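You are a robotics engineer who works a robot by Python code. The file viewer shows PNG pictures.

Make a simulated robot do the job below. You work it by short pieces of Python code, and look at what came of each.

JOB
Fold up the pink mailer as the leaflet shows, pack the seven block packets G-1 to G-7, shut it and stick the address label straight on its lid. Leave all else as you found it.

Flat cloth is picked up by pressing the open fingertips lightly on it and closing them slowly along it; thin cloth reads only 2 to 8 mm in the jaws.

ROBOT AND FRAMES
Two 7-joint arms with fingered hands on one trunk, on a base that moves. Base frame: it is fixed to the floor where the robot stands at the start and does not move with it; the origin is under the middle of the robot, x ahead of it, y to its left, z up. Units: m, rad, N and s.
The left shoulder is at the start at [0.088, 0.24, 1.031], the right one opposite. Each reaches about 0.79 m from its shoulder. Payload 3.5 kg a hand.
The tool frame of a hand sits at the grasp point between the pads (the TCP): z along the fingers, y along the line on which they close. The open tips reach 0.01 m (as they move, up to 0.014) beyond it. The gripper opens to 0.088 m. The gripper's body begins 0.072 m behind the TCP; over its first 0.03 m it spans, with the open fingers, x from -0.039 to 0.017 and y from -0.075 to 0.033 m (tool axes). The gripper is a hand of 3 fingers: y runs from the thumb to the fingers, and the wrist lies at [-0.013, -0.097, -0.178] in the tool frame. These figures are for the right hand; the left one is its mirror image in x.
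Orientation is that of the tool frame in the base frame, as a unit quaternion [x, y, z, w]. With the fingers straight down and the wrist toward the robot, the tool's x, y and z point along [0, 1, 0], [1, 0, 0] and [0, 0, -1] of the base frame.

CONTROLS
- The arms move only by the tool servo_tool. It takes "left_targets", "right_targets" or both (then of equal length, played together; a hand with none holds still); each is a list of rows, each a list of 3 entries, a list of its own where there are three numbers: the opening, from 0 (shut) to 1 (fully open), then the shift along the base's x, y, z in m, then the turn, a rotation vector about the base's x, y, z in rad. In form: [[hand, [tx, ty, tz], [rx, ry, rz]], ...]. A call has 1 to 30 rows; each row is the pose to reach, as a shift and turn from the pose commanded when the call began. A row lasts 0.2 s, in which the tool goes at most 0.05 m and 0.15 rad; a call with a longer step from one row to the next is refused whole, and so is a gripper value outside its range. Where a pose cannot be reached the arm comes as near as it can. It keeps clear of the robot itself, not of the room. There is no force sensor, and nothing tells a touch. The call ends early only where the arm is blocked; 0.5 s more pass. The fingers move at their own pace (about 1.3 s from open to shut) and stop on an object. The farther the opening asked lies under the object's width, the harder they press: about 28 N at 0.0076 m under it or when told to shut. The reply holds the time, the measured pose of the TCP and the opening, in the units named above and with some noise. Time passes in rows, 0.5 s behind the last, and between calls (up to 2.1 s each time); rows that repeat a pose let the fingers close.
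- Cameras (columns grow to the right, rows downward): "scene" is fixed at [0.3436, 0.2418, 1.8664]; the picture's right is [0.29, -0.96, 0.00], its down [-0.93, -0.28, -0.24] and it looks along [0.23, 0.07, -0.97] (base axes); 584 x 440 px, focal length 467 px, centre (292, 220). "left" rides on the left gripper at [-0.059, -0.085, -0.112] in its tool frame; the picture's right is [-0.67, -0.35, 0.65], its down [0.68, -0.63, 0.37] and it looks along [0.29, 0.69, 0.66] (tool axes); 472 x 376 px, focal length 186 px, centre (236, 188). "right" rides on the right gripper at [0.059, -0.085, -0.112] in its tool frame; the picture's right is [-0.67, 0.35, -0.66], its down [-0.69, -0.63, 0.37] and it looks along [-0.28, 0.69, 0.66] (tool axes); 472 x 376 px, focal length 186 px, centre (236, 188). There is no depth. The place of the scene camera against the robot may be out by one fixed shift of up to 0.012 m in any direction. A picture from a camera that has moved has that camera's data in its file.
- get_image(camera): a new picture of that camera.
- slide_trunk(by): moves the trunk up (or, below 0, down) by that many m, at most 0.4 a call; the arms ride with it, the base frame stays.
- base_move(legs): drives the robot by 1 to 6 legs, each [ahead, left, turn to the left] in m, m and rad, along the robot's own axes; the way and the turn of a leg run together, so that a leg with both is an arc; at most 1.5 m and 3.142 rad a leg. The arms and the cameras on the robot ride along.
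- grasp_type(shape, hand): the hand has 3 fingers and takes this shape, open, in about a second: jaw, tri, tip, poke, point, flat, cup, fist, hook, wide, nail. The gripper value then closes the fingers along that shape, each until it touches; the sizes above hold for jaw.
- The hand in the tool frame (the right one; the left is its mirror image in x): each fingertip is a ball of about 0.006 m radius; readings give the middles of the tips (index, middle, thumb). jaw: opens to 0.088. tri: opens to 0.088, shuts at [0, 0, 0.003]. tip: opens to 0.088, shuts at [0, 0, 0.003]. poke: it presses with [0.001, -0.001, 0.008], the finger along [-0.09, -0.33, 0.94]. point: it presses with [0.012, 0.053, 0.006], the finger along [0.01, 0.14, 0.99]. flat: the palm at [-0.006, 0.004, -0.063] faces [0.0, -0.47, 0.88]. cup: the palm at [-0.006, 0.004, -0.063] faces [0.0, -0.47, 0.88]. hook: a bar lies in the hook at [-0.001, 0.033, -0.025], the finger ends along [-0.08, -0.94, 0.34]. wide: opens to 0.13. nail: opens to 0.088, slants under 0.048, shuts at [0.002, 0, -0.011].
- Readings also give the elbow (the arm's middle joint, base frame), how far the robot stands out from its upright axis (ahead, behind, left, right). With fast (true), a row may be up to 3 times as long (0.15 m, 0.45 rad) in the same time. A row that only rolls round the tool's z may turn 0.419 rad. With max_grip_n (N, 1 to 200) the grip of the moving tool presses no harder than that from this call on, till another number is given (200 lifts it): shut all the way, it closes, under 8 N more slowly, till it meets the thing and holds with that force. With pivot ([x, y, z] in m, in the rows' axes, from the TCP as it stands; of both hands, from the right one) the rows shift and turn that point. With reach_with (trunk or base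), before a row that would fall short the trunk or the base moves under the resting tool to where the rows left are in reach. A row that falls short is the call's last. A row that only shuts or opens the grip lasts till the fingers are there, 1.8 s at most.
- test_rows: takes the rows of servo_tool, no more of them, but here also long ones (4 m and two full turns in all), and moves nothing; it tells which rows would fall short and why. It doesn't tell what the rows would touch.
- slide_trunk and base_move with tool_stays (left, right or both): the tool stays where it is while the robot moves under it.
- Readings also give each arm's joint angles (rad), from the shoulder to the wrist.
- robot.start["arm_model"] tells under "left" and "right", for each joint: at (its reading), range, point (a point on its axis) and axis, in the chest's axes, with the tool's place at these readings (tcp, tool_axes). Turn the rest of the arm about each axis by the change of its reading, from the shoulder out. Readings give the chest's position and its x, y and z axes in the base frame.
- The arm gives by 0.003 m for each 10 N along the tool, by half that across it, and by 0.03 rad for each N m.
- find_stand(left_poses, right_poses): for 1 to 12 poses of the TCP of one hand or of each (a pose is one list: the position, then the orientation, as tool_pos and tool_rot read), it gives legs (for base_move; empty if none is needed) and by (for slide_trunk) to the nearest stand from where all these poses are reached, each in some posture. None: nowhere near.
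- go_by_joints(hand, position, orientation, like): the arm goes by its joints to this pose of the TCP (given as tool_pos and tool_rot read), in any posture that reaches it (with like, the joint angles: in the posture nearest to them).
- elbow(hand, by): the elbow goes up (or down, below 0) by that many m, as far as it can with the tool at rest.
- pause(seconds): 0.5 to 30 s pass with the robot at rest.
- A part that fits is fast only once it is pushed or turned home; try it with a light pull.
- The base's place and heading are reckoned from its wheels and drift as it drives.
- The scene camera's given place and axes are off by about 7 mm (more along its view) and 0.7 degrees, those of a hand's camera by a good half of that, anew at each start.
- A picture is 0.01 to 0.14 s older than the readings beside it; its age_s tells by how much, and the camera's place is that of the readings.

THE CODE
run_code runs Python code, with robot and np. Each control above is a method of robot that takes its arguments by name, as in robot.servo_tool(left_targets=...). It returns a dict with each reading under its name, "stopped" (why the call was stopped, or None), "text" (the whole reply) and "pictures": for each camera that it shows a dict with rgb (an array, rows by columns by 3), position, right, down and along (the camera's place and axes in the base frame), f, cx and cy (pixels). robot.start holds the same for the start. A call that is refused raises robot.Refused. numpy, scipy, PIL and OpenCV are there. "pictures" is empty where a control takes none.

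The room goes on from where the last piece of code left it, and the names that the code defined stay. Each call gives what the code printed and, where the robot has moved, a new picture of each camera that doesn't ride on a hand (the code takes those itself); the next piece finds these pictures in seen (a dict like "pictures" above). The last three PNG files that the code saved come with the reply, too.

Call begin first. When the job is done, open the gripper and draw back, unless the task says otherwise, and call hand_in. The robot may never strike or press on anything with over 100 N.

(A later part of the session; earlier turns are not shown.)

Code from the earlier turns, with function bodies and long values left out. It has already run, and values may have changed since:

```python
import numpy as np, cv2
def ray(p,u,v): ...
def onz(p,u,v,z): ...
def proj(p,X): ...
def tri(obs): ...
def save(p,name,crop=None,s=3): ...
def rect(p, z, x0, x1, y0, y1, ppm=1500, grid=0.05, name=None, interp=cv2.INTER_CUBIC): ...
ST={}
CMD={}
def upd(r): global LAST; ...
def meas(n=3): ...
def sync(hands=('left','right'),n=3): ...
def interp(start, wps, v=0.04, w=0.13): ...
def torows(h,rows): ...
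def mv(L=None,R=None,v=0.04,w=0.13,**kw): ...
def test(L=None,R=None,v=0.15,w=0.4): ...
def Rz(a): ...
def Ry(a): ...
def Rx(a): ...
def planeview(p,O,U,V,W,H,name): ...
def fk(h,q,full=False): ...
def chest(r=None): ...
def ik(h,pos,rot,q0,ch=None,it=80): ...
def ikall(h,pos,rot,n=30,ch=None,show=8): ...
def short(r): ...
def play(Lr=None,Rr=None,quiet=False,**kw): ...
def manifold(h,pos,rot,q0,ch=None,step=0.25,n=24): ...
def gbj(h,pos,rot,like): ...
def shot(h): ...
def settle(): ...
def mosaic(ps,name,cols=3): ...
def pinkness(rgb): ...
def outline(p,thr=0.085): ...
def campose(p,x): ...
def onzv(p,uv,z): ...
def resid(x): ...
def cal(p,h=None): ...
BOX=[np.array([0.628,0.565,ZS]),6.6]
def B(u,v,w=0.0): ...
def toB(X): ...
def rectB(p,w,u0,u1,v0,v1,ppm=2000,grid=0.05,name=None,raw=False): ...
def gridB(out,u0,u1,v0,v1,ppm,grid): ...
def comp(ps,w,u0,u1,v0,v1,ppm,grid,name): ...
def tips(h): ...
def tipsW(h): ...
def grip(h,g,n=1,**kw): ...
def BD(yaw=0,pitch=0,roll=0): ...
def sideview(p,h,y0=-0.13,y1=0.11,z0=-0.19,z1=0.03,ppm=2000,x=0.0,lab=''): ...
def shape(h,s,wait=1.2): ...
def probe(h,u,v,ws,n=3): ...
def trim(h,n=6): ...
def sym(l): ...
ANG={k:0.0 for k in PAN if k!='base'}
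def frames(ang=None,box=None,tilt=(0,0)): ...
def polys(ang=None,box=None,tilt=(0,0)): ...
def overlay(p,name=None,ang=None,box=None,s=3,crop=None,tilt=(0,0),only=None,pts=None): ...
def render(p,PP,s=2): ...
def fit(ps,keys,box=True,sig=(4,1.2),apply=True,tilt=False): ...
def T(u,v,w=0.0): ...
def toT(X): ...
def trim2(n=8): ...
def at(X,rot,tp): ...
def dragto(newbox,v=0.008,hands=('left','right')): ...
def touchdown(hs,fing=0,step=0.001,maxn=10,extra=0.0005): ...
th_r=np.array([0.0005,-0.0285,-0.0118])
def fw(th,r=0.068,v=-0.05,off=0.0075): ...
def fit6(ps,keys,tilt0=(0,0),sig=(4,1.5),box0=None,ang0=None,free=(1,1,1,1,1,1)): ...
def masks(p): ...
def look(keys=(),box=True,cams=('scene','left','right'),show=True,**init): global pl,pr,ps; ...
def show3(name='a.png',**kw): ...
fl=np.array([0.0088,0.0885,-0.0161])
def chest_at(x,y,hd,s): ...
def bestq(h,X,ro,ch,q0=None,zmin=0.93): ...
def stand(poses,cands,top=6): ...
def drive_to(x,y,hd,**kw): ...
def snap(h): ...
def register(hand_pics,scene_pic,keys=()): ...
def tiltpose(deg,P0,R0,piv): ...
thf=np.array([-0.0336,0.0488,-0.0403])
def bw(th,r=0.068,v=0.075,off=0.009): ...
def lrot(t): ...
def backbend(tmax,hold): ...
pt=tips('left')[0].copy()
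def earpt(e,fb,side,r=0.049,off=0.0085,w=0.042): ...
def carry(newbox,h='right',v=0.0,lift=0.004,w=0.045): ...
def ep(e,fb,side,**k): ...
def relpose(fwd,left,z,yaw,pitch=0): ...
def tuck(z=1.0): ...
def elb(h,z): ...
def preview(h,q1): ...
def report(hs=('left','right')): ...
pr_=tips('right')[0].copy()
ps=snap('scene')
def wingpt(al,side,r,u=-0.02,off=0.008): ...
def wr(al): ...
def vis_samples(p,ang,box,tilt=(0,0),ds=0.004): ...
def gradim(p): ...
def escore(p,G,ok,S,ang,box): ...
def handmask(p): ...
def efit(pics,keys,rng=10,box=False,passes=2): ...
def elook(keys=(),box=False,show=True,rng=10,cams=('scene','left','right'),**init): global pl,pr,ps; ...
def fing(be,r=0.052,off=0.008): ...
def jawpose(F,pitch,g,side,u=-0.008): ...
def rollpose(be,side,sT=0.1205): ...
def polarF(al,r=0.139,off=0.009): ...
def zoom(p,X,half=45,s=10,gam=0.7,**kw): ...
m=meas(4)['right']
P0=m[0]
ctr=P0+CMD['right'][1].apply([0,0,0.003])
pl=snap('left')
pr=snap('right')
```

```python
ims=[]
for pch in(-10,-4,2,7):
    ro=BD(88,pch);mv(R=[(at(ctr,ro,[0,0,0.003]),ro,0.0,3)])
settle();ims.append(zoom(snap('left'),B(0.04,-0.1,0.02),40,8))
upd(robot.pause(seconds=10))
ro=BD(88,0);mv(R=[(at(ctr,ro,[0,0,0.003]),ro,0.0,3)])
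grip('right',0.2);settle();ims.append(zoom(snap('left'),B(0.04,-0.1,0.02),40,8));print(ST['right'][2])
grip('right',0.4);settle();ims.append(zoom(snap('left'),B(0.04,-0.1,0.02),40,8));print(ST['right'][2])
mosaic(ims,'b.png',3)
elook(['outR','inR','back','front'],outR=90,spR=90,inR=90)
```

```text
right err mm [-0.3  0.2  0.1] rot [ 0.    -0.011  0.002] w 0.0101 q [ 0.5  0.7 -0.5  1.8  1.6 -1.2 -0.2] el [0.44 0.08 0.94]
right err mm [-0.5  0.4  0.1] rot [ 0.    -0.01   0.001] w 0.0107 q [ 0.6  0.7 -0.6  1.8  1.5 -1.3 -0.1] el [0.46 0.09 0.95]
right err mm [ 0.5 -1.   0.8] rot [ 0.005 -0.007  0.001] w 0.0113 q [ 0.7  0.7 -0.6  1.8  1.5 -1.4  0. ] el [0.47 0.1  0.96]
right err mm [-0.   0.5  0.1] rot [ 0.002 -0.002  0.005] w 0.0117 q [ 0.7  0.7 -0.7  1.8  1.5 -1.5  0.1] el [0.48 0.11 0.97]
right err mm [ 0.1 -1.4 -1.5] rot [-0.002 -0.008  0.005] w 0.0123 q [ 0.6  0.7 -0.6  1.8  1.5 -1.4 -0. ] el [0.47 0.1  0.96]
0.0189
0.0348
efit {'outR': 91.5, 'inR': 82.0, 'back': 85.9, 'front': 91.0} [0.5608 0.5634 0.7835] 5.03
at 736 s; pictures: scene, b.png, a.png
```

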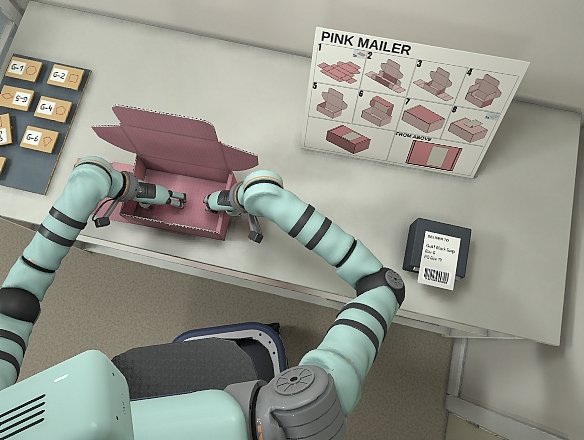

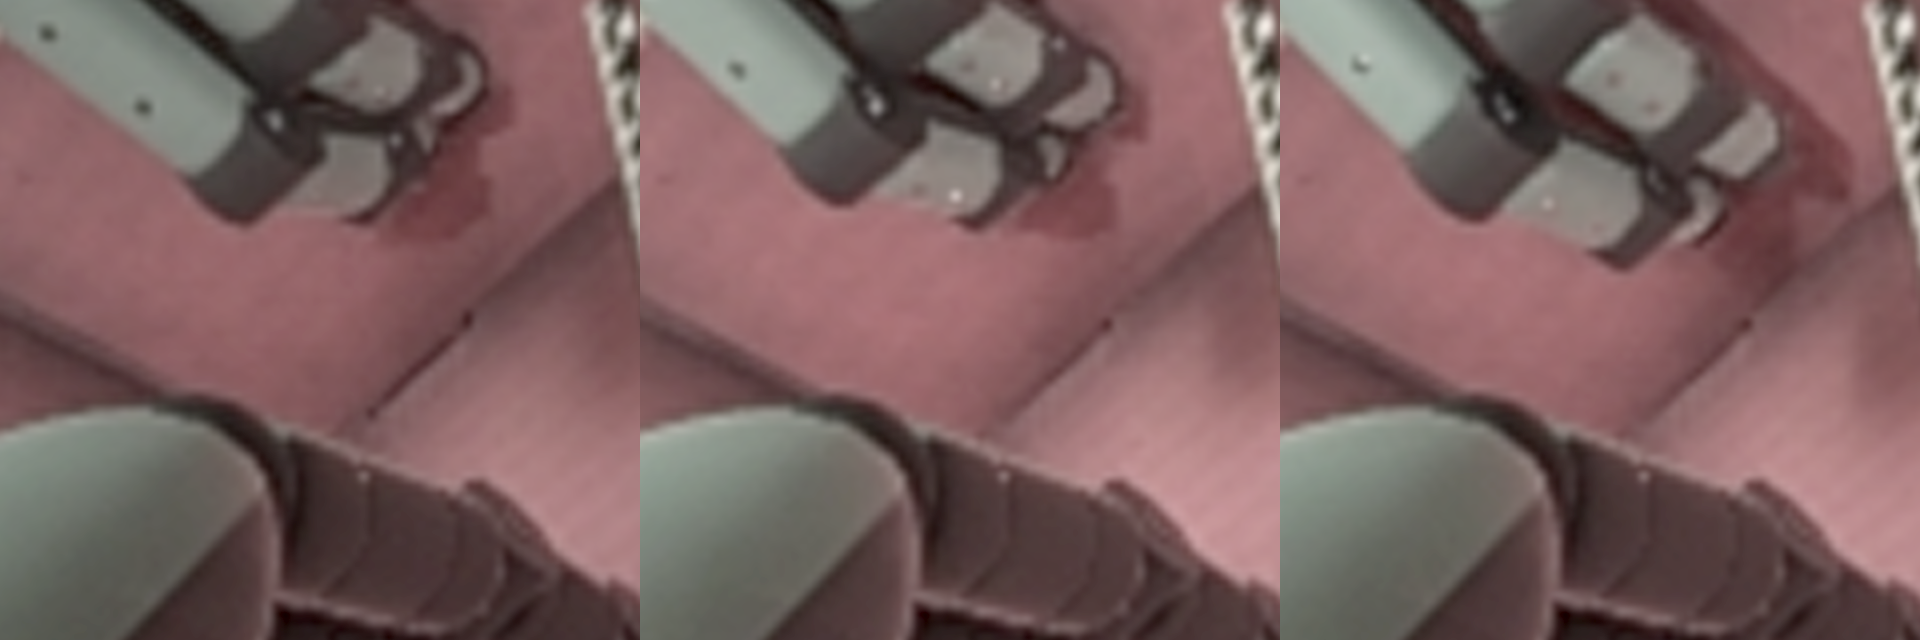

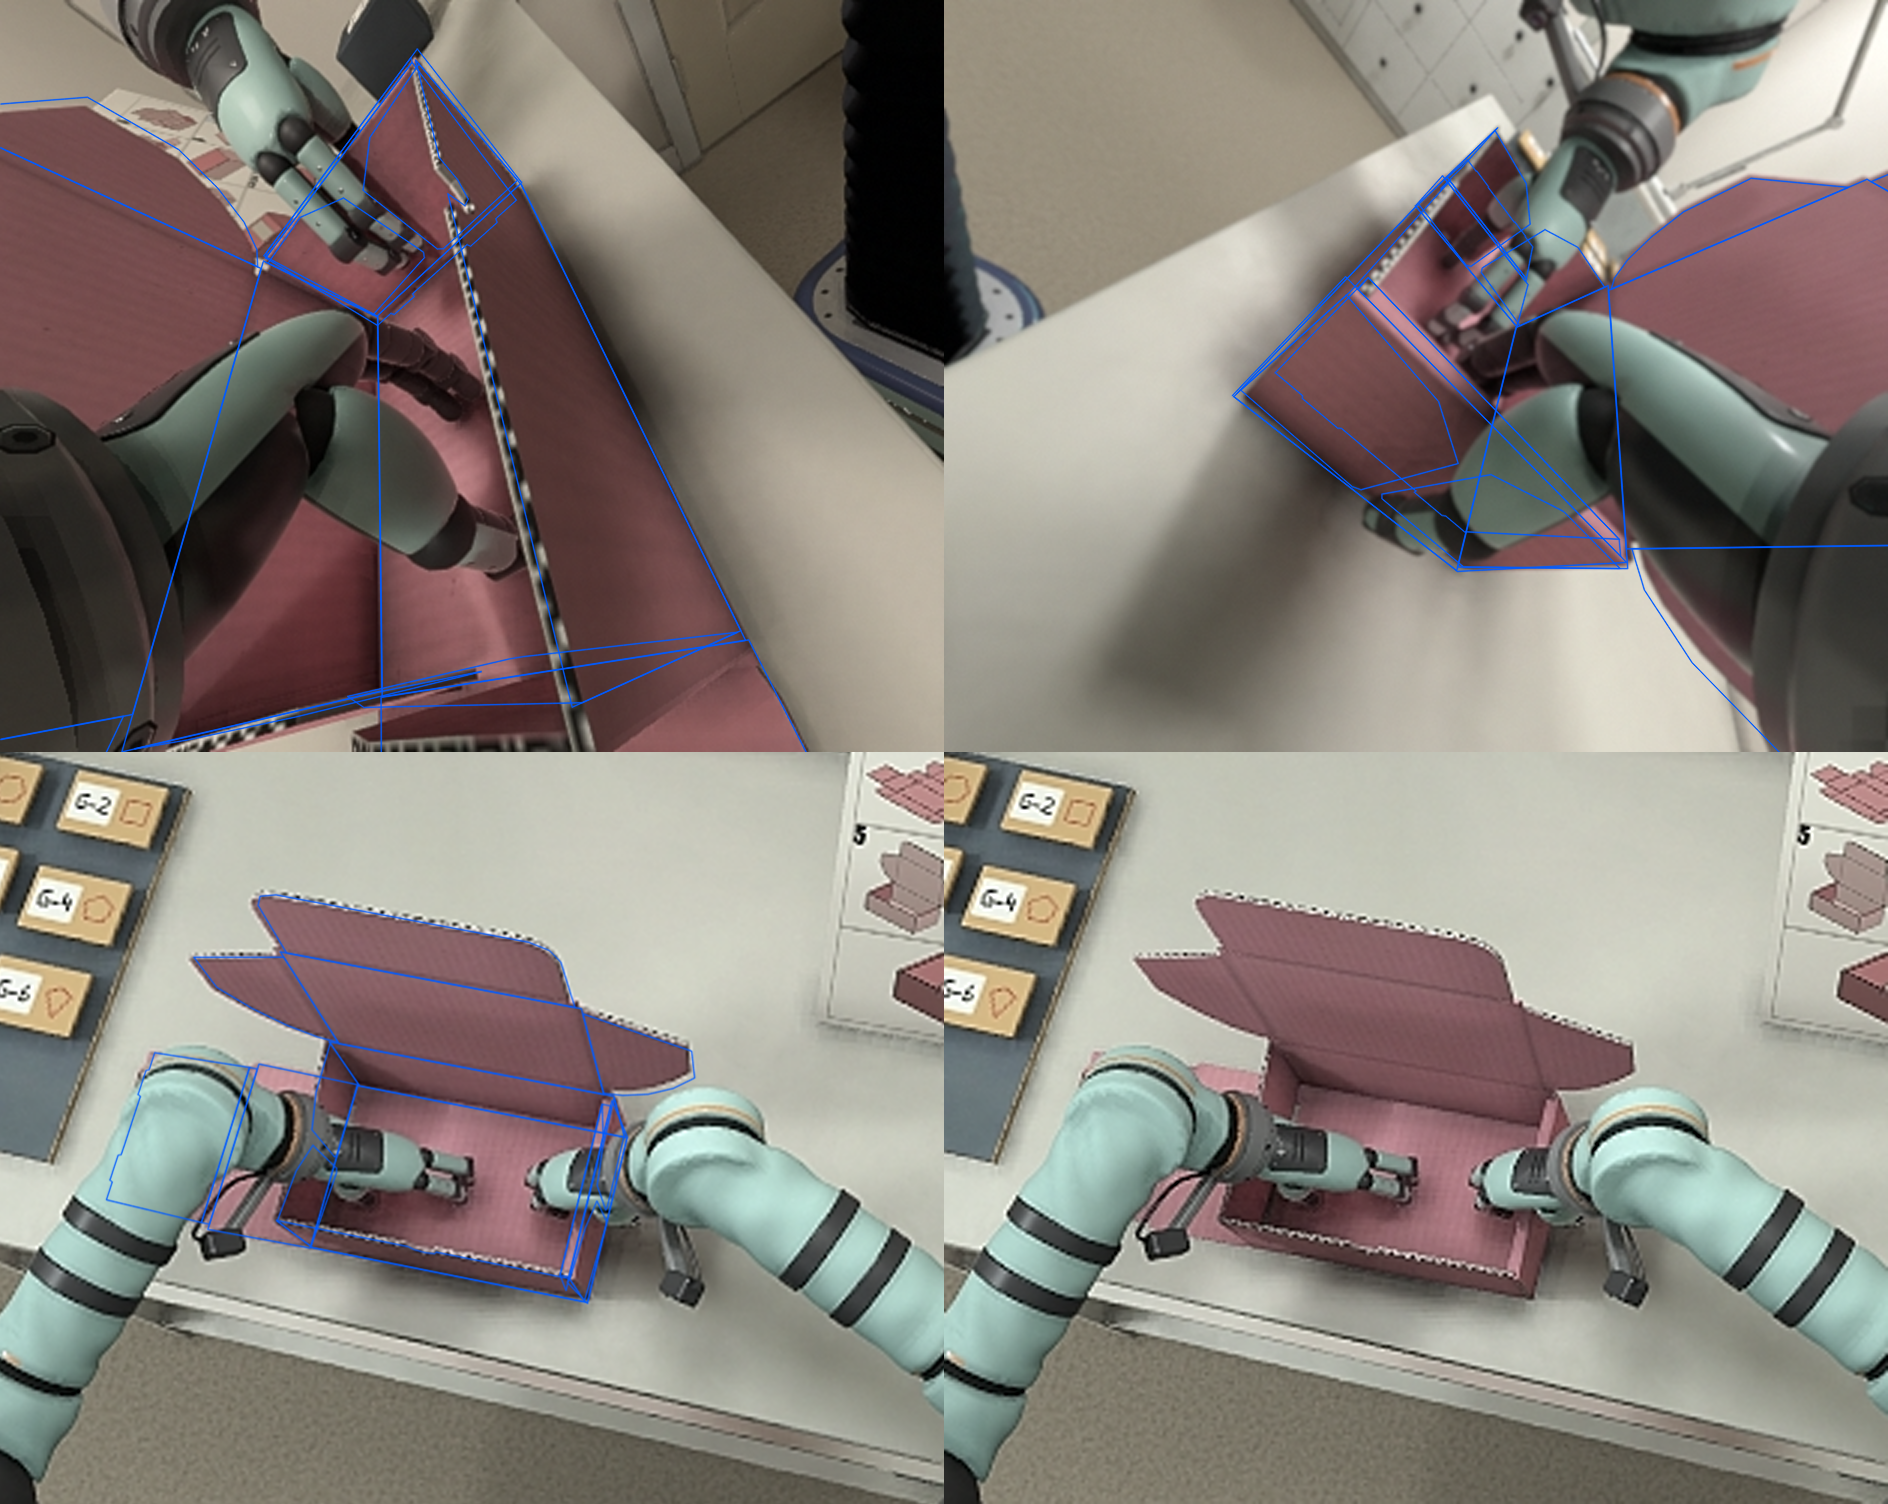

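```python
mv(R=[(CMD['right'][0]+[0,0,0.085],None,None,5),(B(-0.04,-0.22,0.17),BD(65,0))],quiet=True)
mv(L=[(CMD['left'][0]+[0,0,0.02],None,None,3),(B(-0.015,0.04,0.10),),(B(0.0,-0.03,0.105),BD(-62,8),0.9)],quiet=True)
elook(['outR','back','front','beL','feL'],box=True,inR=90,outR=90)
mosaic([zoom(pl,B(0.036,-0.104,0.0),40,8),zoom(pl,B(-0.036,-0.104,0.0),40,8)],'b.png',2)
```

```text
efit {'outR': 91.0, 'back': 85.4, 'front': 91.5, 'beL': 94.5, 'feL': 90.5} [0.5603 0.5639 0.7835] 5.93
at 741 s; pictures: scene, a.png, b.png
```

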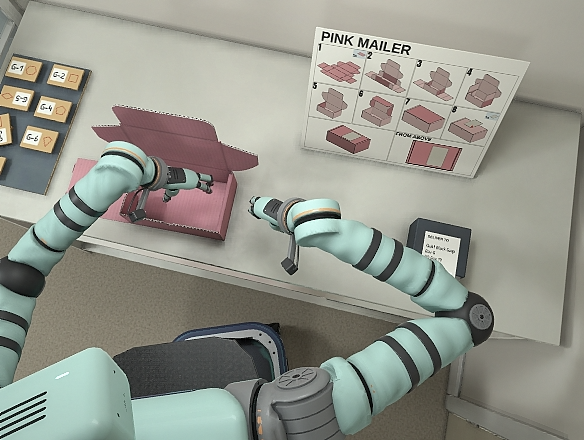

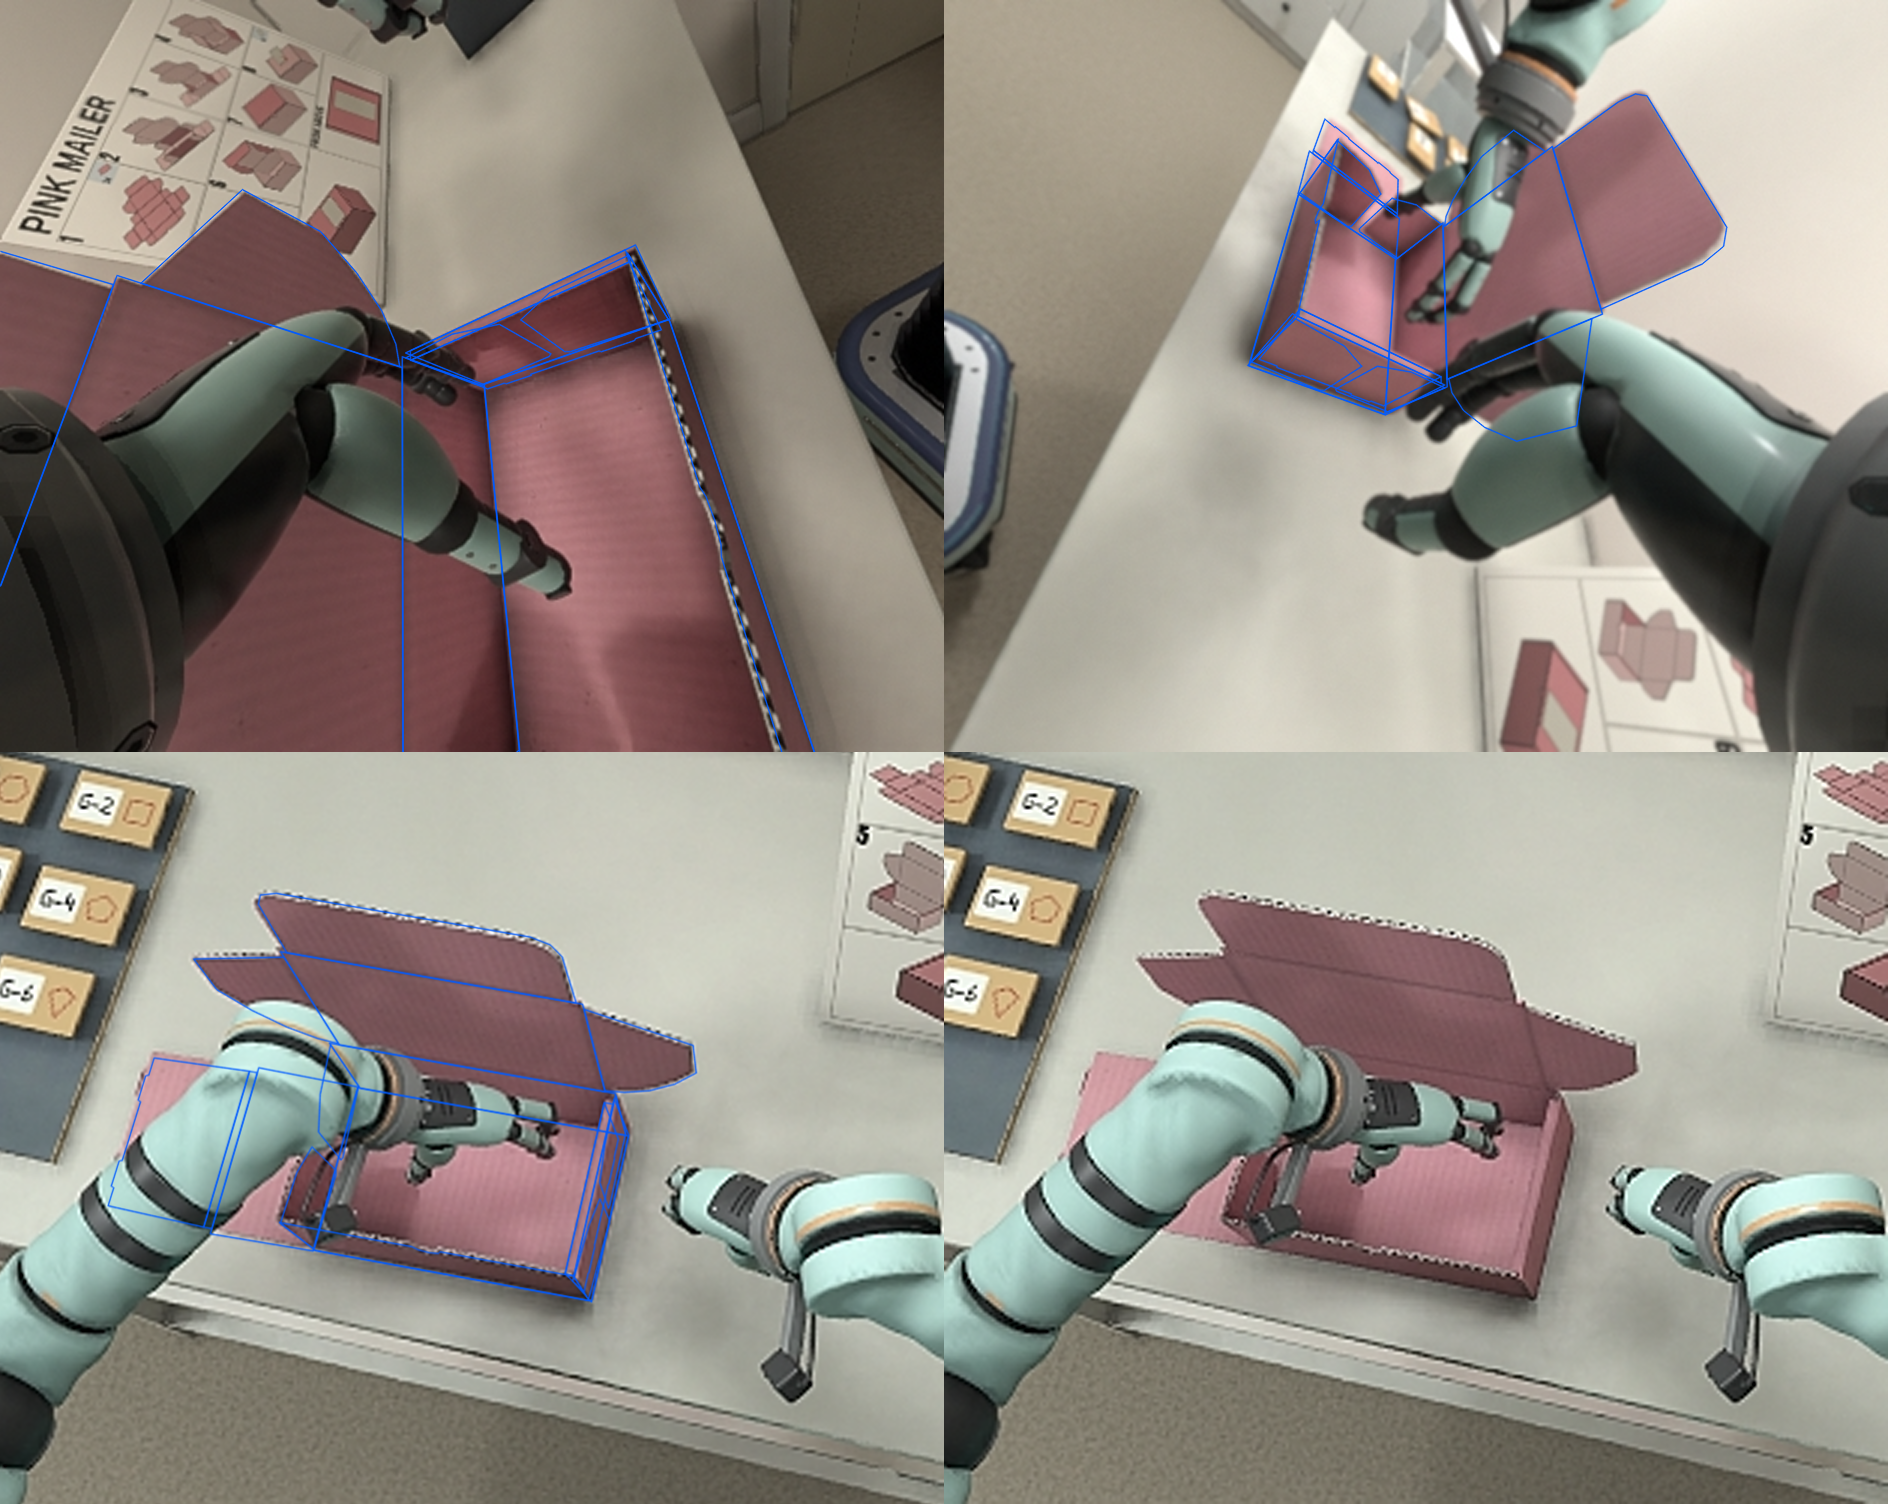

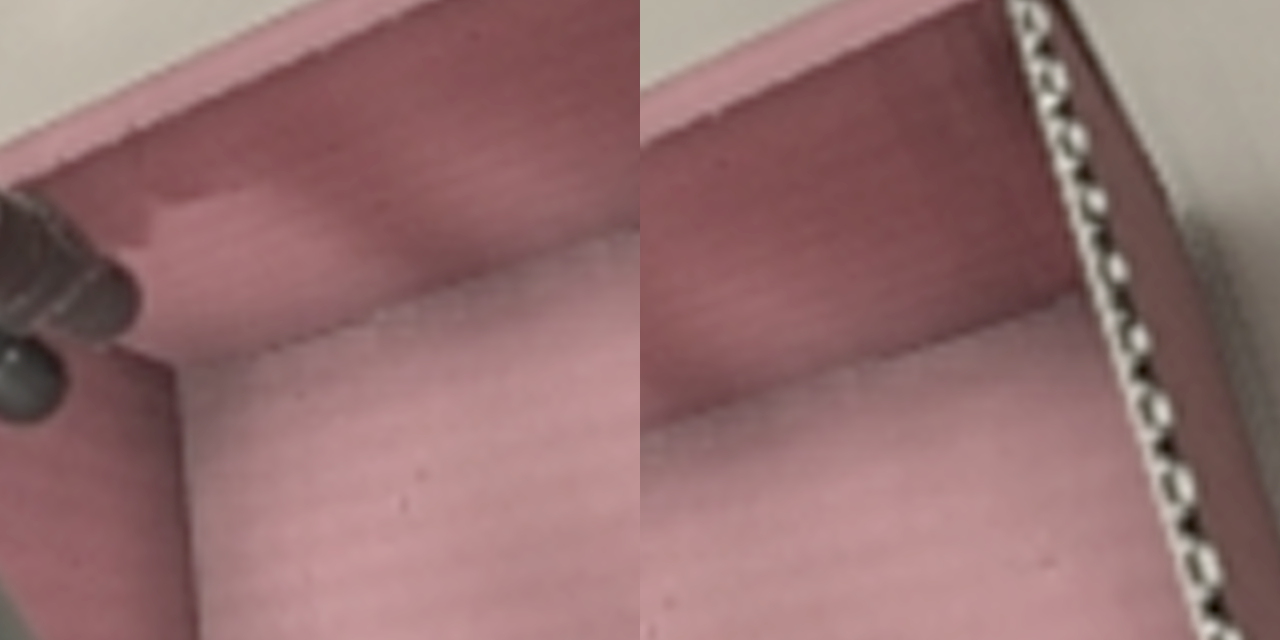

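```python
def tuck(z=1.0):
    mv(L=[relpose(0.38,0.26,z,-30)],R=[relpose(0.38,-0.26,z,30)])
    for h in('left','right'):
        if LAST[h+'_elbow'][2]>1.06: elb(h,1.02)
mv(L=[(B(-0.03,0.0,0.15),),(B(-0.12,0.10,0.18),BD(-35))],R=[(B(-0.10,-0.25,0.2),BD(55))],quiet=True)
tuck()
drive_to(0.08,0.68,-20)
shape('left','nail',0);shape('right','jaw',1.0)
mv(L=[(B(-0.04,0.27,0.16),BD(-70,-5),0.5)],R=[(B(-0.10,-0.12,0.18),BD(30,5),0.4)]);trim2()
register([snap('left'),snap('right')],snap('scene'))
elook(['back','front','beL','feL'],box=True);print(tips('left'))
```

```text
STOPPED: None ['right hand out of reach, approached as far as the arm can: row 2 (row 2: joint 4 at its end (1 is at the shoulder); short by 0.03 m and 0.07 rad)'] (rows from 0 of 6)
left err mm [ 0.1  0.  -0. ] rot [ 0. -0.  0.] w 0.0792 q [ 1.1  0.4 -0.7  1.7  1.8 -1.8  0.3] el [0.28 0.78 1.01]
right err mm [ 0.   0.  -0.1] rot [ 0. -0. -0.] w 0.0348 q [ 0.3  1.4 -0.1  2.5  1.7 -1.4  0.8] el [ 0.43 -0.05  1.1 ]
Traceback (most recent call last):
  File "code81", line 6, in <module>
    mv(L=[(B(-0.03,0.0,0.15),),(B(-0.12,0.10,0.18),BD(-35))],R=[(B(-0.10,-0.25,0.2),BD(55))],quiet=True)
    ~~^^^^^^^^^^^^^^^^^^^^^^^^^^^^^^^^^^^^^^^^^^^^^^^^^^^^^^^^^^^^^^^^^^^^^^^^^^^^^^^^^^^^^^^^^^^^^^^^^^
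  File "code6", line 64, in mv
    return play(interp(CMD['left'],L,v,w) if L else None, interp(CMD['right'],R,v,w) if R else None,**kw)
  File "code10", line 52, in play
    raise RuntimeError('move fell short')
RuntimeError: move fell short
at 744 s; pictures: scene
```

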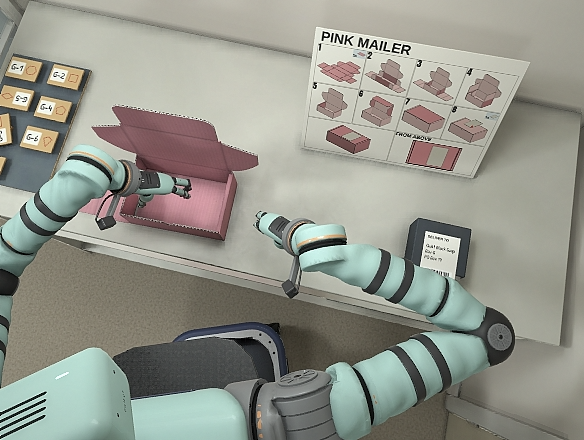

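```python
import dis
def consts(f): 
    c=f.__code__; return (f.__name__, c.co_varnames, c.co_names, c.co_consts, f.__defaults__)
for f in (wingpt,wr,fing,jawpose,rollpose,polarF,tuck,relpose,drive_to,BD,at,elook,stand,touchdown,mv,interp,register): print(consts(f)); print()
print(th_r, pt, pr_, fl, thf)
for al in (9,30,60,90,102): print(al, wr(al), toB(wingpt(al,-1,wr(al))), toB(wingpt(al,1,wr(al))))
for be in (5,45,90,135,165):
    for s in (-1,1):
        r=rollpose(be,s); print(be,s,np.round(toB(r[0]),4), np.round(r[1].as_matrix(),2).tolist(), r[2:])
p=snap('scene'); save(p,'a.png',s=2)
```

```text
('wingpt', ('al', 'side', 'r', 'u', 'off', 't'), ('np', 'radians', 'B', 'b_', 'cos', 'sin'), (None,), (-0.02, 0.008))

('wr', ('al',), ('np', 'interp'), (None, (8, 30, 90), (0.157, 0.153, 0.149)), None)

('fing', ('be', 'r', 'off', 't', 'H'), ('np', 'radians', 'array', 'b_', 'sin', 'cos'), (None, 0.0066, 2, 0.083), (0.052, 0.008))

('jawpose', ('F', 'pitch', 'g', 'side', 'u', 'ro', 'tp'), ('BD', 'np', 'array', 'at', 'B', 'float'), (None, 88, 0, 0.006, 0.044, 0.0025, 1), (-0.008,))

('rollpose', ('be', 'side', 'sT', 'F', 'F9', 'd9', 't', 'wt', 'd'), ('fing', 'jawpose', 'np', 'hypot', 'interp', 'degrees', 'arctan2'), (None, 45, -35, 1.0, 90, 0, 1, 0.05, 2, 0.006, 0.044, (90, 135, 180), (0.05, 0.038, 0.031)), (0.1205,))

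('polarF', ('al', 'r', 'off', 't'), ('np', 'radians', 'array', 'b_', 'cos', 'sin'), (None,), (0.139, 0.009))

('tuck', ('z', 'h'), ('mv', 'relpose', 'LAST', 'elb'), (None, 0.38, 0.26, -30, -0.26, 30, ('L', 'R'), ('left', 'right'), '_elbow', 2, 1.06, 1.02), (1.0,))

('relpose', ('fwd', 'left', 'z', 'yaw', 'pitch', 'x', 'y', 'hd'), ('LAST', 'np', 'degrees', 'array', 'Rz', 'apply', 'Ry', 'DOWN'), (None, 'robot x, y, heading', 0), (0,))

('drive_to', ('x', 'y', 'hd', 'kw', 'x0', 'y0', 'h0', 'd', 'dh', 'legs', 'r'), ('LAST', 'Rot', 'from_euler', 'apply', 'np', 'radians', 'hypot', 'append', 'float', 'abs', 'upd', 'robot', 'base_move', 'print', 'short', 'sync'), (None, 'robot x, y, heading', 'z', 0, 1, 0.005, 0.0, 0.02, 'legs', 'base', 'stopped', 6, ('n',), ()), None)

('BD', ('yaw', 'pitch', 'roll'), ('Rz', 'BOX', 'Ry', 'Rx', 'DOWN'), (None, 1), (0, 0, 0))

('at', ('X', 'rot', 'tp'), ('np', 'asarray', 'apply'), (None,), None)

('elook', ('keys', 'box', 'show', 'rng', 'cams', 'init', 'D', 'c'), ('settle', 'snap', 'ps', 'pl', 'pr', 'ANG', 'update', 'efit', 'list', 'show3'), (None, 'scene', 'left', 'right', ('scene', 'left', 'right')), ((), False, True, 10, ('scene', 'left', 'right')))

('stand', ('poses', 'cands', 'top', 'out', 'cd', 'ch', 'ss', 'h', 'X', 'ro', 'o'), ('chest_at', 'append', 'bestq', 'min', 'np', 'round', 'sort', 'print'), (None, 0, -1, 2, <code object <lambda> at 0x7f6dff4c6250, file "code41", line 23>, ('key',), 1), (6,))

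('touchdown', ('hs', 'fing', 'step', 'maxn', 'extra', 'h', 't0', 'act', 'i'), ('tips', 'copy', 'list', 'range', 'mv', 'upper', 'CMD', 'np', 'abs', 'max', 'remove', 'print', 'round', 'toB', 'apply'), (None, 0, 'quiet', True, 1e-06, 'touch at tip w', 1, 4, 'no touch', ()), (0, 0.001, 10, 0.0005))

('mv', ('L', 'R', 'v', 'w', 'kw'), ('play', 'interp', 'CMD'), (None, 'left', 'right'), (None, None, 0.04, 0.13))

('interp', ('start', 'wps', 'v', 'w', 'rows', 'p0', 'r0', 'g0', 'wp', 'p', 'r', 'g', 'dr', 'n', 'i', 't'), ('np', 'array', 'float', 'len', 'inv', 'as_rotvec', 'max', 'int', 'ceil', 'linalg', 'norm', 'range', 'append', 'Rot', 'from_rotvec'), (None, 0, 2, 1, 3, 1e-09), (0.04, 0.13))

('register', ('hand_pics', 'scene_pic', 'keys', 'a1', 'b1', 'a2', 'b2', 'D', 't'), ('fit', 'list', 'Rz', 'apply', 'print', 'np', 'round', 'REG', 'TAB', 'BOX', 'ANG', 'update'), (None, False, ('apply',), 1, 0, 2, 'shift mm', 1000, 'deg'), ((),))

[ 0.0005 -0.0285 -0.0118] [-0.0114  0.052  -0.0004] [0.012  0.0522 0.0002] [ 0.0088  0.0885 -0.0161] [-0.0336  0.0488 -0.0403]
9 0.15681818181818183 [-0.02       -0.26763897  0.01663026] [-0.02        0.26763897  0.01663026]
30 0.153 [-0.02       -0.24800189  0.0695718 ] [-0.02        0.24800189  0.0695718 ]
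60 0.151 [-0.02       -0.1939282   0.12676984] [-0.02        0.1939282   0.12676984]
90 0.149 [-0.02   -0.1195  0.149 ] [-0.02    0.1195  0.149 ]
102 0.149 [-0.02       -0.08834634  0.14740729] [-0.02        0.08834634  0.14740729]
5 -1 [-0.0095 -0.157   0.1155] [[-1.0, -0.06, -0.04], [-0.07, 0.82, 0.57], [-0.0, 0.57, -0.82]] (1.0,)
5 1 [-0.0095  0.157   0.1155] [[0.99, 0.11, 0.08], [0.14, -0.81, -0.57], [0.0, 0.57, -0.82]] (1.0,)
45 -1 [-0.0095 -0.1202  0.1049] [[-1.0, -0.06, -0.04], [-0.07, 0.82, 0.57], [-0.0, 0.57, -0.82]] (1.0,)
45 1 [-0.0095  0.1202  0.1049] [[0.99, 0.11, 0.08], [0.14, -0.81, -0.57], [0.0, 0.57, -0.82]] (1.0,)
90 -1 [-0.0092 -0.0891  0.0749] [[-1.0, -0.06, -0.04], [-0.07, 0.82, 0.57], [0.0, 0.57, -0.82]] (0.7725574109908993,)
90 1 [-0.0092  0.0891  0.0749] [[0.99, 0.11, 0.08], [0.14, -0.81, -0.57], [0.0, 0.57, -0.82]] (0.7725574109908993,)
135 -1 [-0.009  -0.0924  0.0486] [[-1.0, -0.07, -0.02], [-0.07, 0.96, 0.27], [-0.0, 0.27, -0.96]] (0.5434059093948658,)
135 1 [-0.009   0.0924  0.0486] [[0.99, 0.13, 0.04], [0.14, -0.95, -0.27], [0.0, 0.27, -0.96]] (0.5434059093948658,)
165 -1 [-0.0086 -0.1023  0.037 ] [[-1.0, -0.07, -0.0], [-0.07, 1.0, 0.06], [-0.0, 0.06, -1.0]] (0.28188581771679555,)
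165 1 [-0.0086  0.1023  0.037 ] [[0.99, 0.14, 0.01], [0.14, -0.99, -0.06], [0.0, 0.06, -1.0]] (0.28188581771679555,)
at 744 s; pictures: a.png
```

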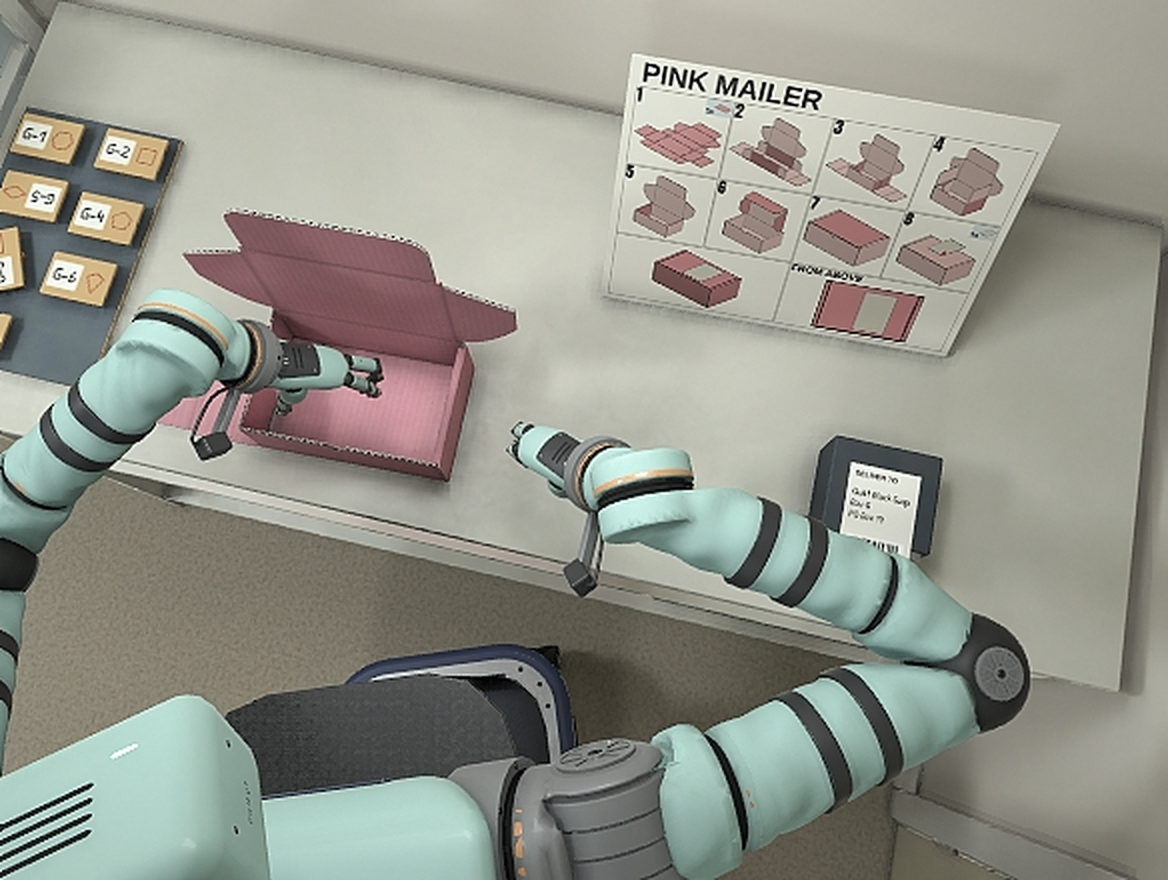

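```python
sync()
mv(L=[(B(-0.03,0,0.17),BD(-62),0.5),(B(-0.12,0.10,0.19),BD(-35),0.5)])
try:
    elb('right',1.02)
except Exception as e: print(e)
report()
print(relpose(0.38,-0.26,1.0,30)[0], relpose(0.38,0.26,1.0,-30)[0])
test(R=[relpose(0.38,-0.26,1.0,30)+(0.4,)])
```

```text
left err mm [ 1.4 -1.1 -1.2] rot [ 0.003  0.002 -0.003] w 0.0423 q [ 0.8  0.8 -0.5  2.3  1.7 -1.8  0.8] el [0.16 0.88 1.02]
right elbow [0.4205, -0.0181, 1.0144] [0.319, 1.08, 0.026, 2.512, 1.785, -1.758, 0.82] None []
left err mm [ 1.8 -0.9 -1.4] rot [ 0.003  0.002 -0.003] w 0.0423 q [ 0.8  0.8 -0.5  2.3  1.7 -1.8  0.8] el [0.16 0.88 1.02]
right err mm [0.  0.5 0.3] rot [ 0. -0. -0.] w 0.0348 q [ 0.3  1.1  0.   2.5  1.8 -1.8  0.8] el [ 0.42 -0.02  1.01]
[0.54794211 0.30178725 1.        ] [0.33733205 0.77722746 1.        ]
1 rows: every row is in reach
right fingertips at the last pose, as now bent (base frame): [[0.555, 0.323, 0.998], [0.566, 0.315, 0.997], [0.531, 0.282, 0.998]]
at 749 s; pictures: scene
```

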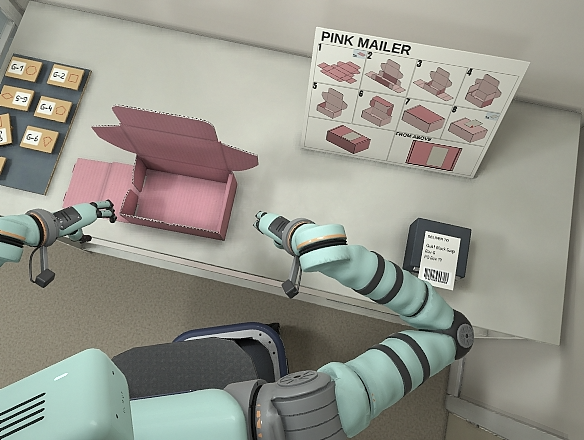

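```python
tuck(1.0)
drive_to(0.08,0.68,-20)
report()
shape('left','nail'); 
print(LAST['robot x, y, heading'], LAST['chest position'])
```

```text
left err mm [1.1 1.  0.1] rot [ 0.     0.006 -0.001] w 0.0424 q [ 0.3  1.2  0.1  2.4  1.8 -1.7  0.9] el [0.   0.91 1.06]
right err mm [-2.4 -0.5  2.5] rot [-0.001 -0.004 -0.   ] w 0.0348 q [ 0.3  1.2  0.1  2.4  1.8 -1.8  1. ] el [ 0.43 -0.03  1.04]
left elbow [0.0229, 0.9002, 1.0206] [0.365, 1.08, 0.134, 2.426, 1.862, -1.902, 0.976] None []
base None [] [0.0791, 0.6705, -0.347]
left err mm [-0.  0. -0.] rot [-0. -0. -0.] w 0.0424 q [ 0.4  1.1  0.1  2.4  1.9 -1.9  1. ] el [0.38 1.1  1.03]
right err mm [ 0. -0.  0.] rot [-0.  0.  0.] w 0.0348 q [ 0.3  1.2  0.1  2.4  1.8 -1.8  1. ] el [0.03 0.14 1.05]
[0.0791, 0.6705, -0.347] [0.0903, 0.6696, 1.1529]
at 761 s; pictures: scene
```

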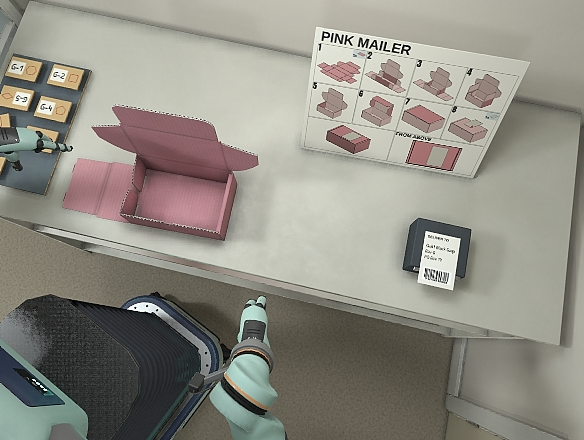

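```python
Lw=[(B(-0.04,0.27,0.16),BD(-85,-28),0.5)]
Rw=[(B(-0.10,-0.06,0.17),BD(0),0.5)]
test(L=Lw); test(R=Rw)
mv(L=Lw,R=Rw)
trim2(); report()
settle()
pl=snap('left'); pr=snap('right'); ps=snap('scene')
show3()
```

```text
2 rows: every row is in reach
left fingertips at the last pose, as now bent (base frame): [[0.501, 0.783, 0.966], [0.495, 0.849, 0.977], [0.484, 0.87, 0.92]]
2 rows: every row is in reach
right fingertips at the last pose, as now bent (base frame): [[0.489, 0.5, 0.95], [0.491, 0.486, 0.949], [0.443, 0.49, 0.95]]
left err mm [ 1.1 -1.4  0.8] rot [-0.005  0.001  0.005] w 0.0433 q [-0.   0.5  0.6  2.3  2.2 -1.8 -0.2] el [0.24 1.04 0.9 ]
right err mm [-1.  -1.7 -0.1] rot [0.001 0.001 0.004] w 0.0428 q [ 1.   0.6 -0.8  2.2  1.4 -2.1  1.6] el [0.25 0.24 1.01]
left trim [ 1.2 -1.3  0.8] [-0.0048  0.0009  0.005 ]
right trim [-1.  -1.7 -0.2] [0.0013 0.0015 0.004 ]
left err mm [0. 0. 0.] rot [-0.  0.  0.] w 0.0433 q [-0.   0.5  0.6  2.3  2.2 -1.8 -0.2] el [0.24 1.04 0.9 ]
right err mm [-0.  0. -0.] rot [-0.  0. -0.] w 0.0428 q [ 1.   0.6 -0.8  2.2  1.4 -2.1  1.6] el [0.25 0.24 1.01]
at 768 s; pictures: scene, a.png
```

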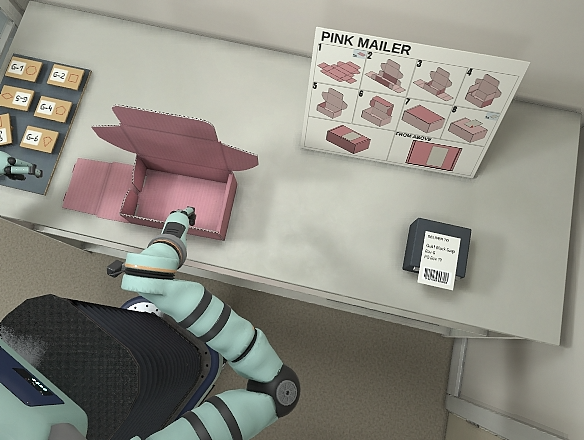

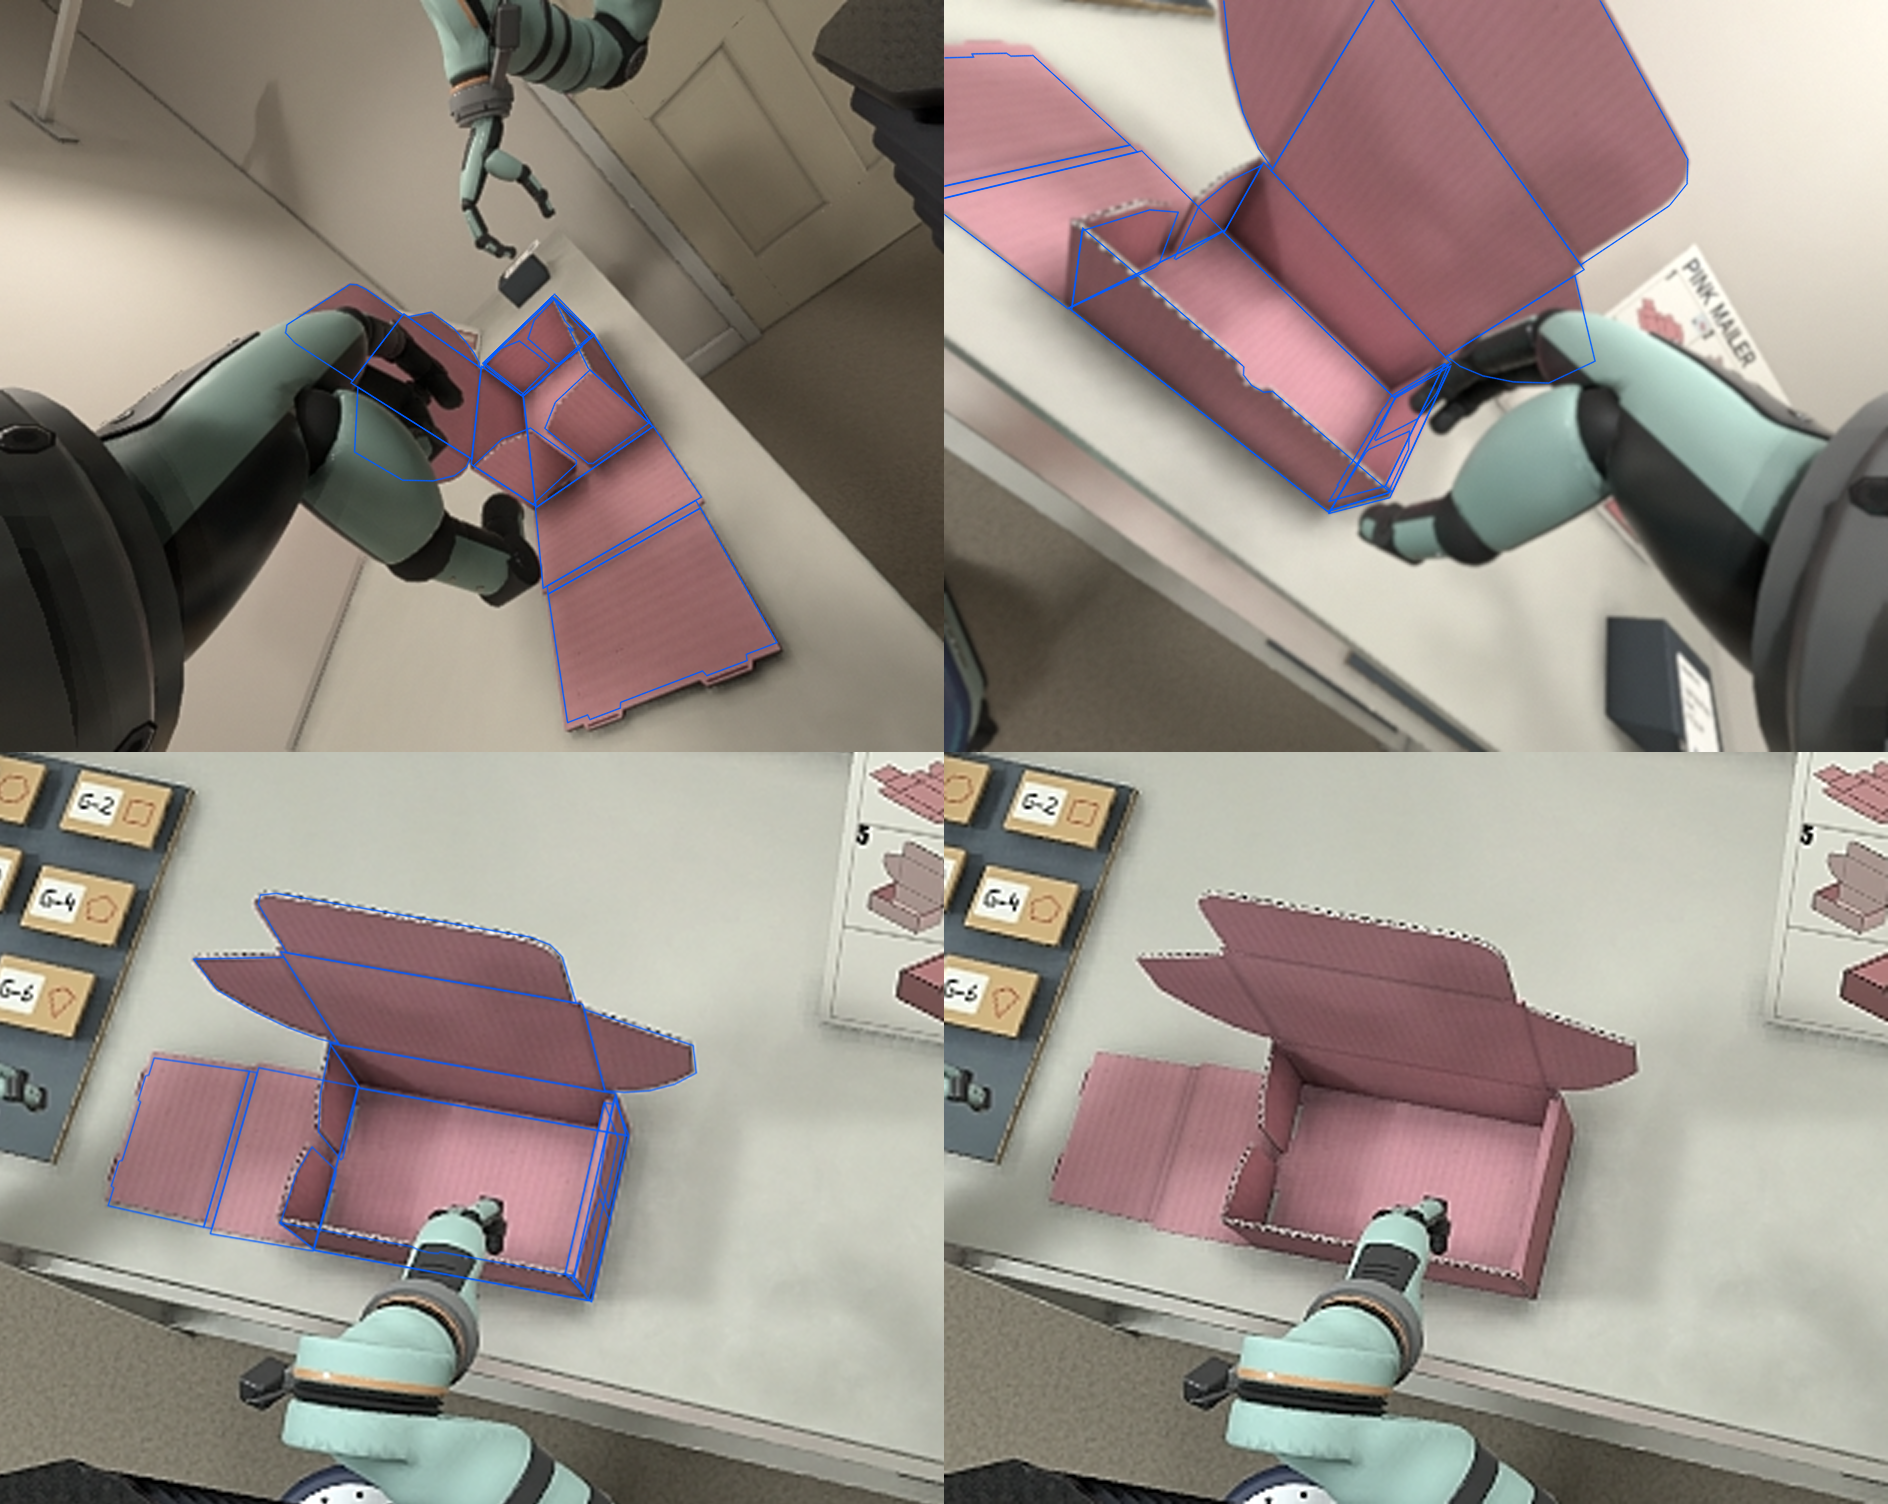

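```python
elb('left',1.0); trim2()
settle()
pl=snap('left'); pr=snap('right'); ps=snap('scene')
print(BOX)
register([pl,pr],ps)
print(BOX)
elook(('feL','beL','outL'),box=True,rng=5)
print(BOX,ANG); report()
```

```text
left elbow [0.2299, 1.1401, 0.9913] [-0.271, 0.946, 0.389, 2.253, 2.217, -1.199, -0.534] None []
left trim [0.  0.1 0. ] [-0.0002  0.0019 -0.0005]
right trim [0.1 0.2 0.1] [0. 0. 0.]
[array([0.56026877, 0.56386297, 0.7835    ]), np.float64(5.932034263321948)]
fit {} [0.5603 0.5679 0.7835] 5.84 cost 238
fit {} [0.5599 0.5655 0.7835] 5.14 cost 749
shift mm [0.4 2.3 0. ] deg 0.7
[array([0.56025548, 0.56786028, 0.7835    ]), np.float64(5.83961064682832)]
efit {'feL': 90.5, 'beL': 93.0, 'outL': 1.0} [0.5594 0.5663 0.7835] 5.99
[array([0.55941459, 0.56626645, 0.7835    ]), np.float64(5.989610646828321)] {'front': np.float64(91.5), 'back': np.float64(85.3696244082024), 'lid': np.float64(-1.039914808253668), 'tuck': 0.0, 'outL': np.float64(1.0), 'spL': 0.0, 'inL': 0.0, 'feL': np.float64(90.5), 'beL': np.float64(93.0), 'duL': np.float64(0.39512434846166467), 'outR': np.float64(91.0), 'spR': 90, 'inR': 90, 'feR': np.float64(87.76586139848405), 'beR': np.float64(89.03912467605637), 'duR': 0.0}
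left err mm [-0.  0.  0.] rot [-0.  0.  0.] w 0.0434 q [-0.3  0.9  0.4  2.3  2.2 -1.2 -0.5] el [0.23 1.14 0.99]
right err mm [0. 0. 0.] rot [-0.  0. -0.] w 0.0428 q [ 1.   0.6 -0.8  2.2  1.4 -2.1  1.6] el [0.25 0.24 1.01]
at 774 s; pictures: scene, a.png
```

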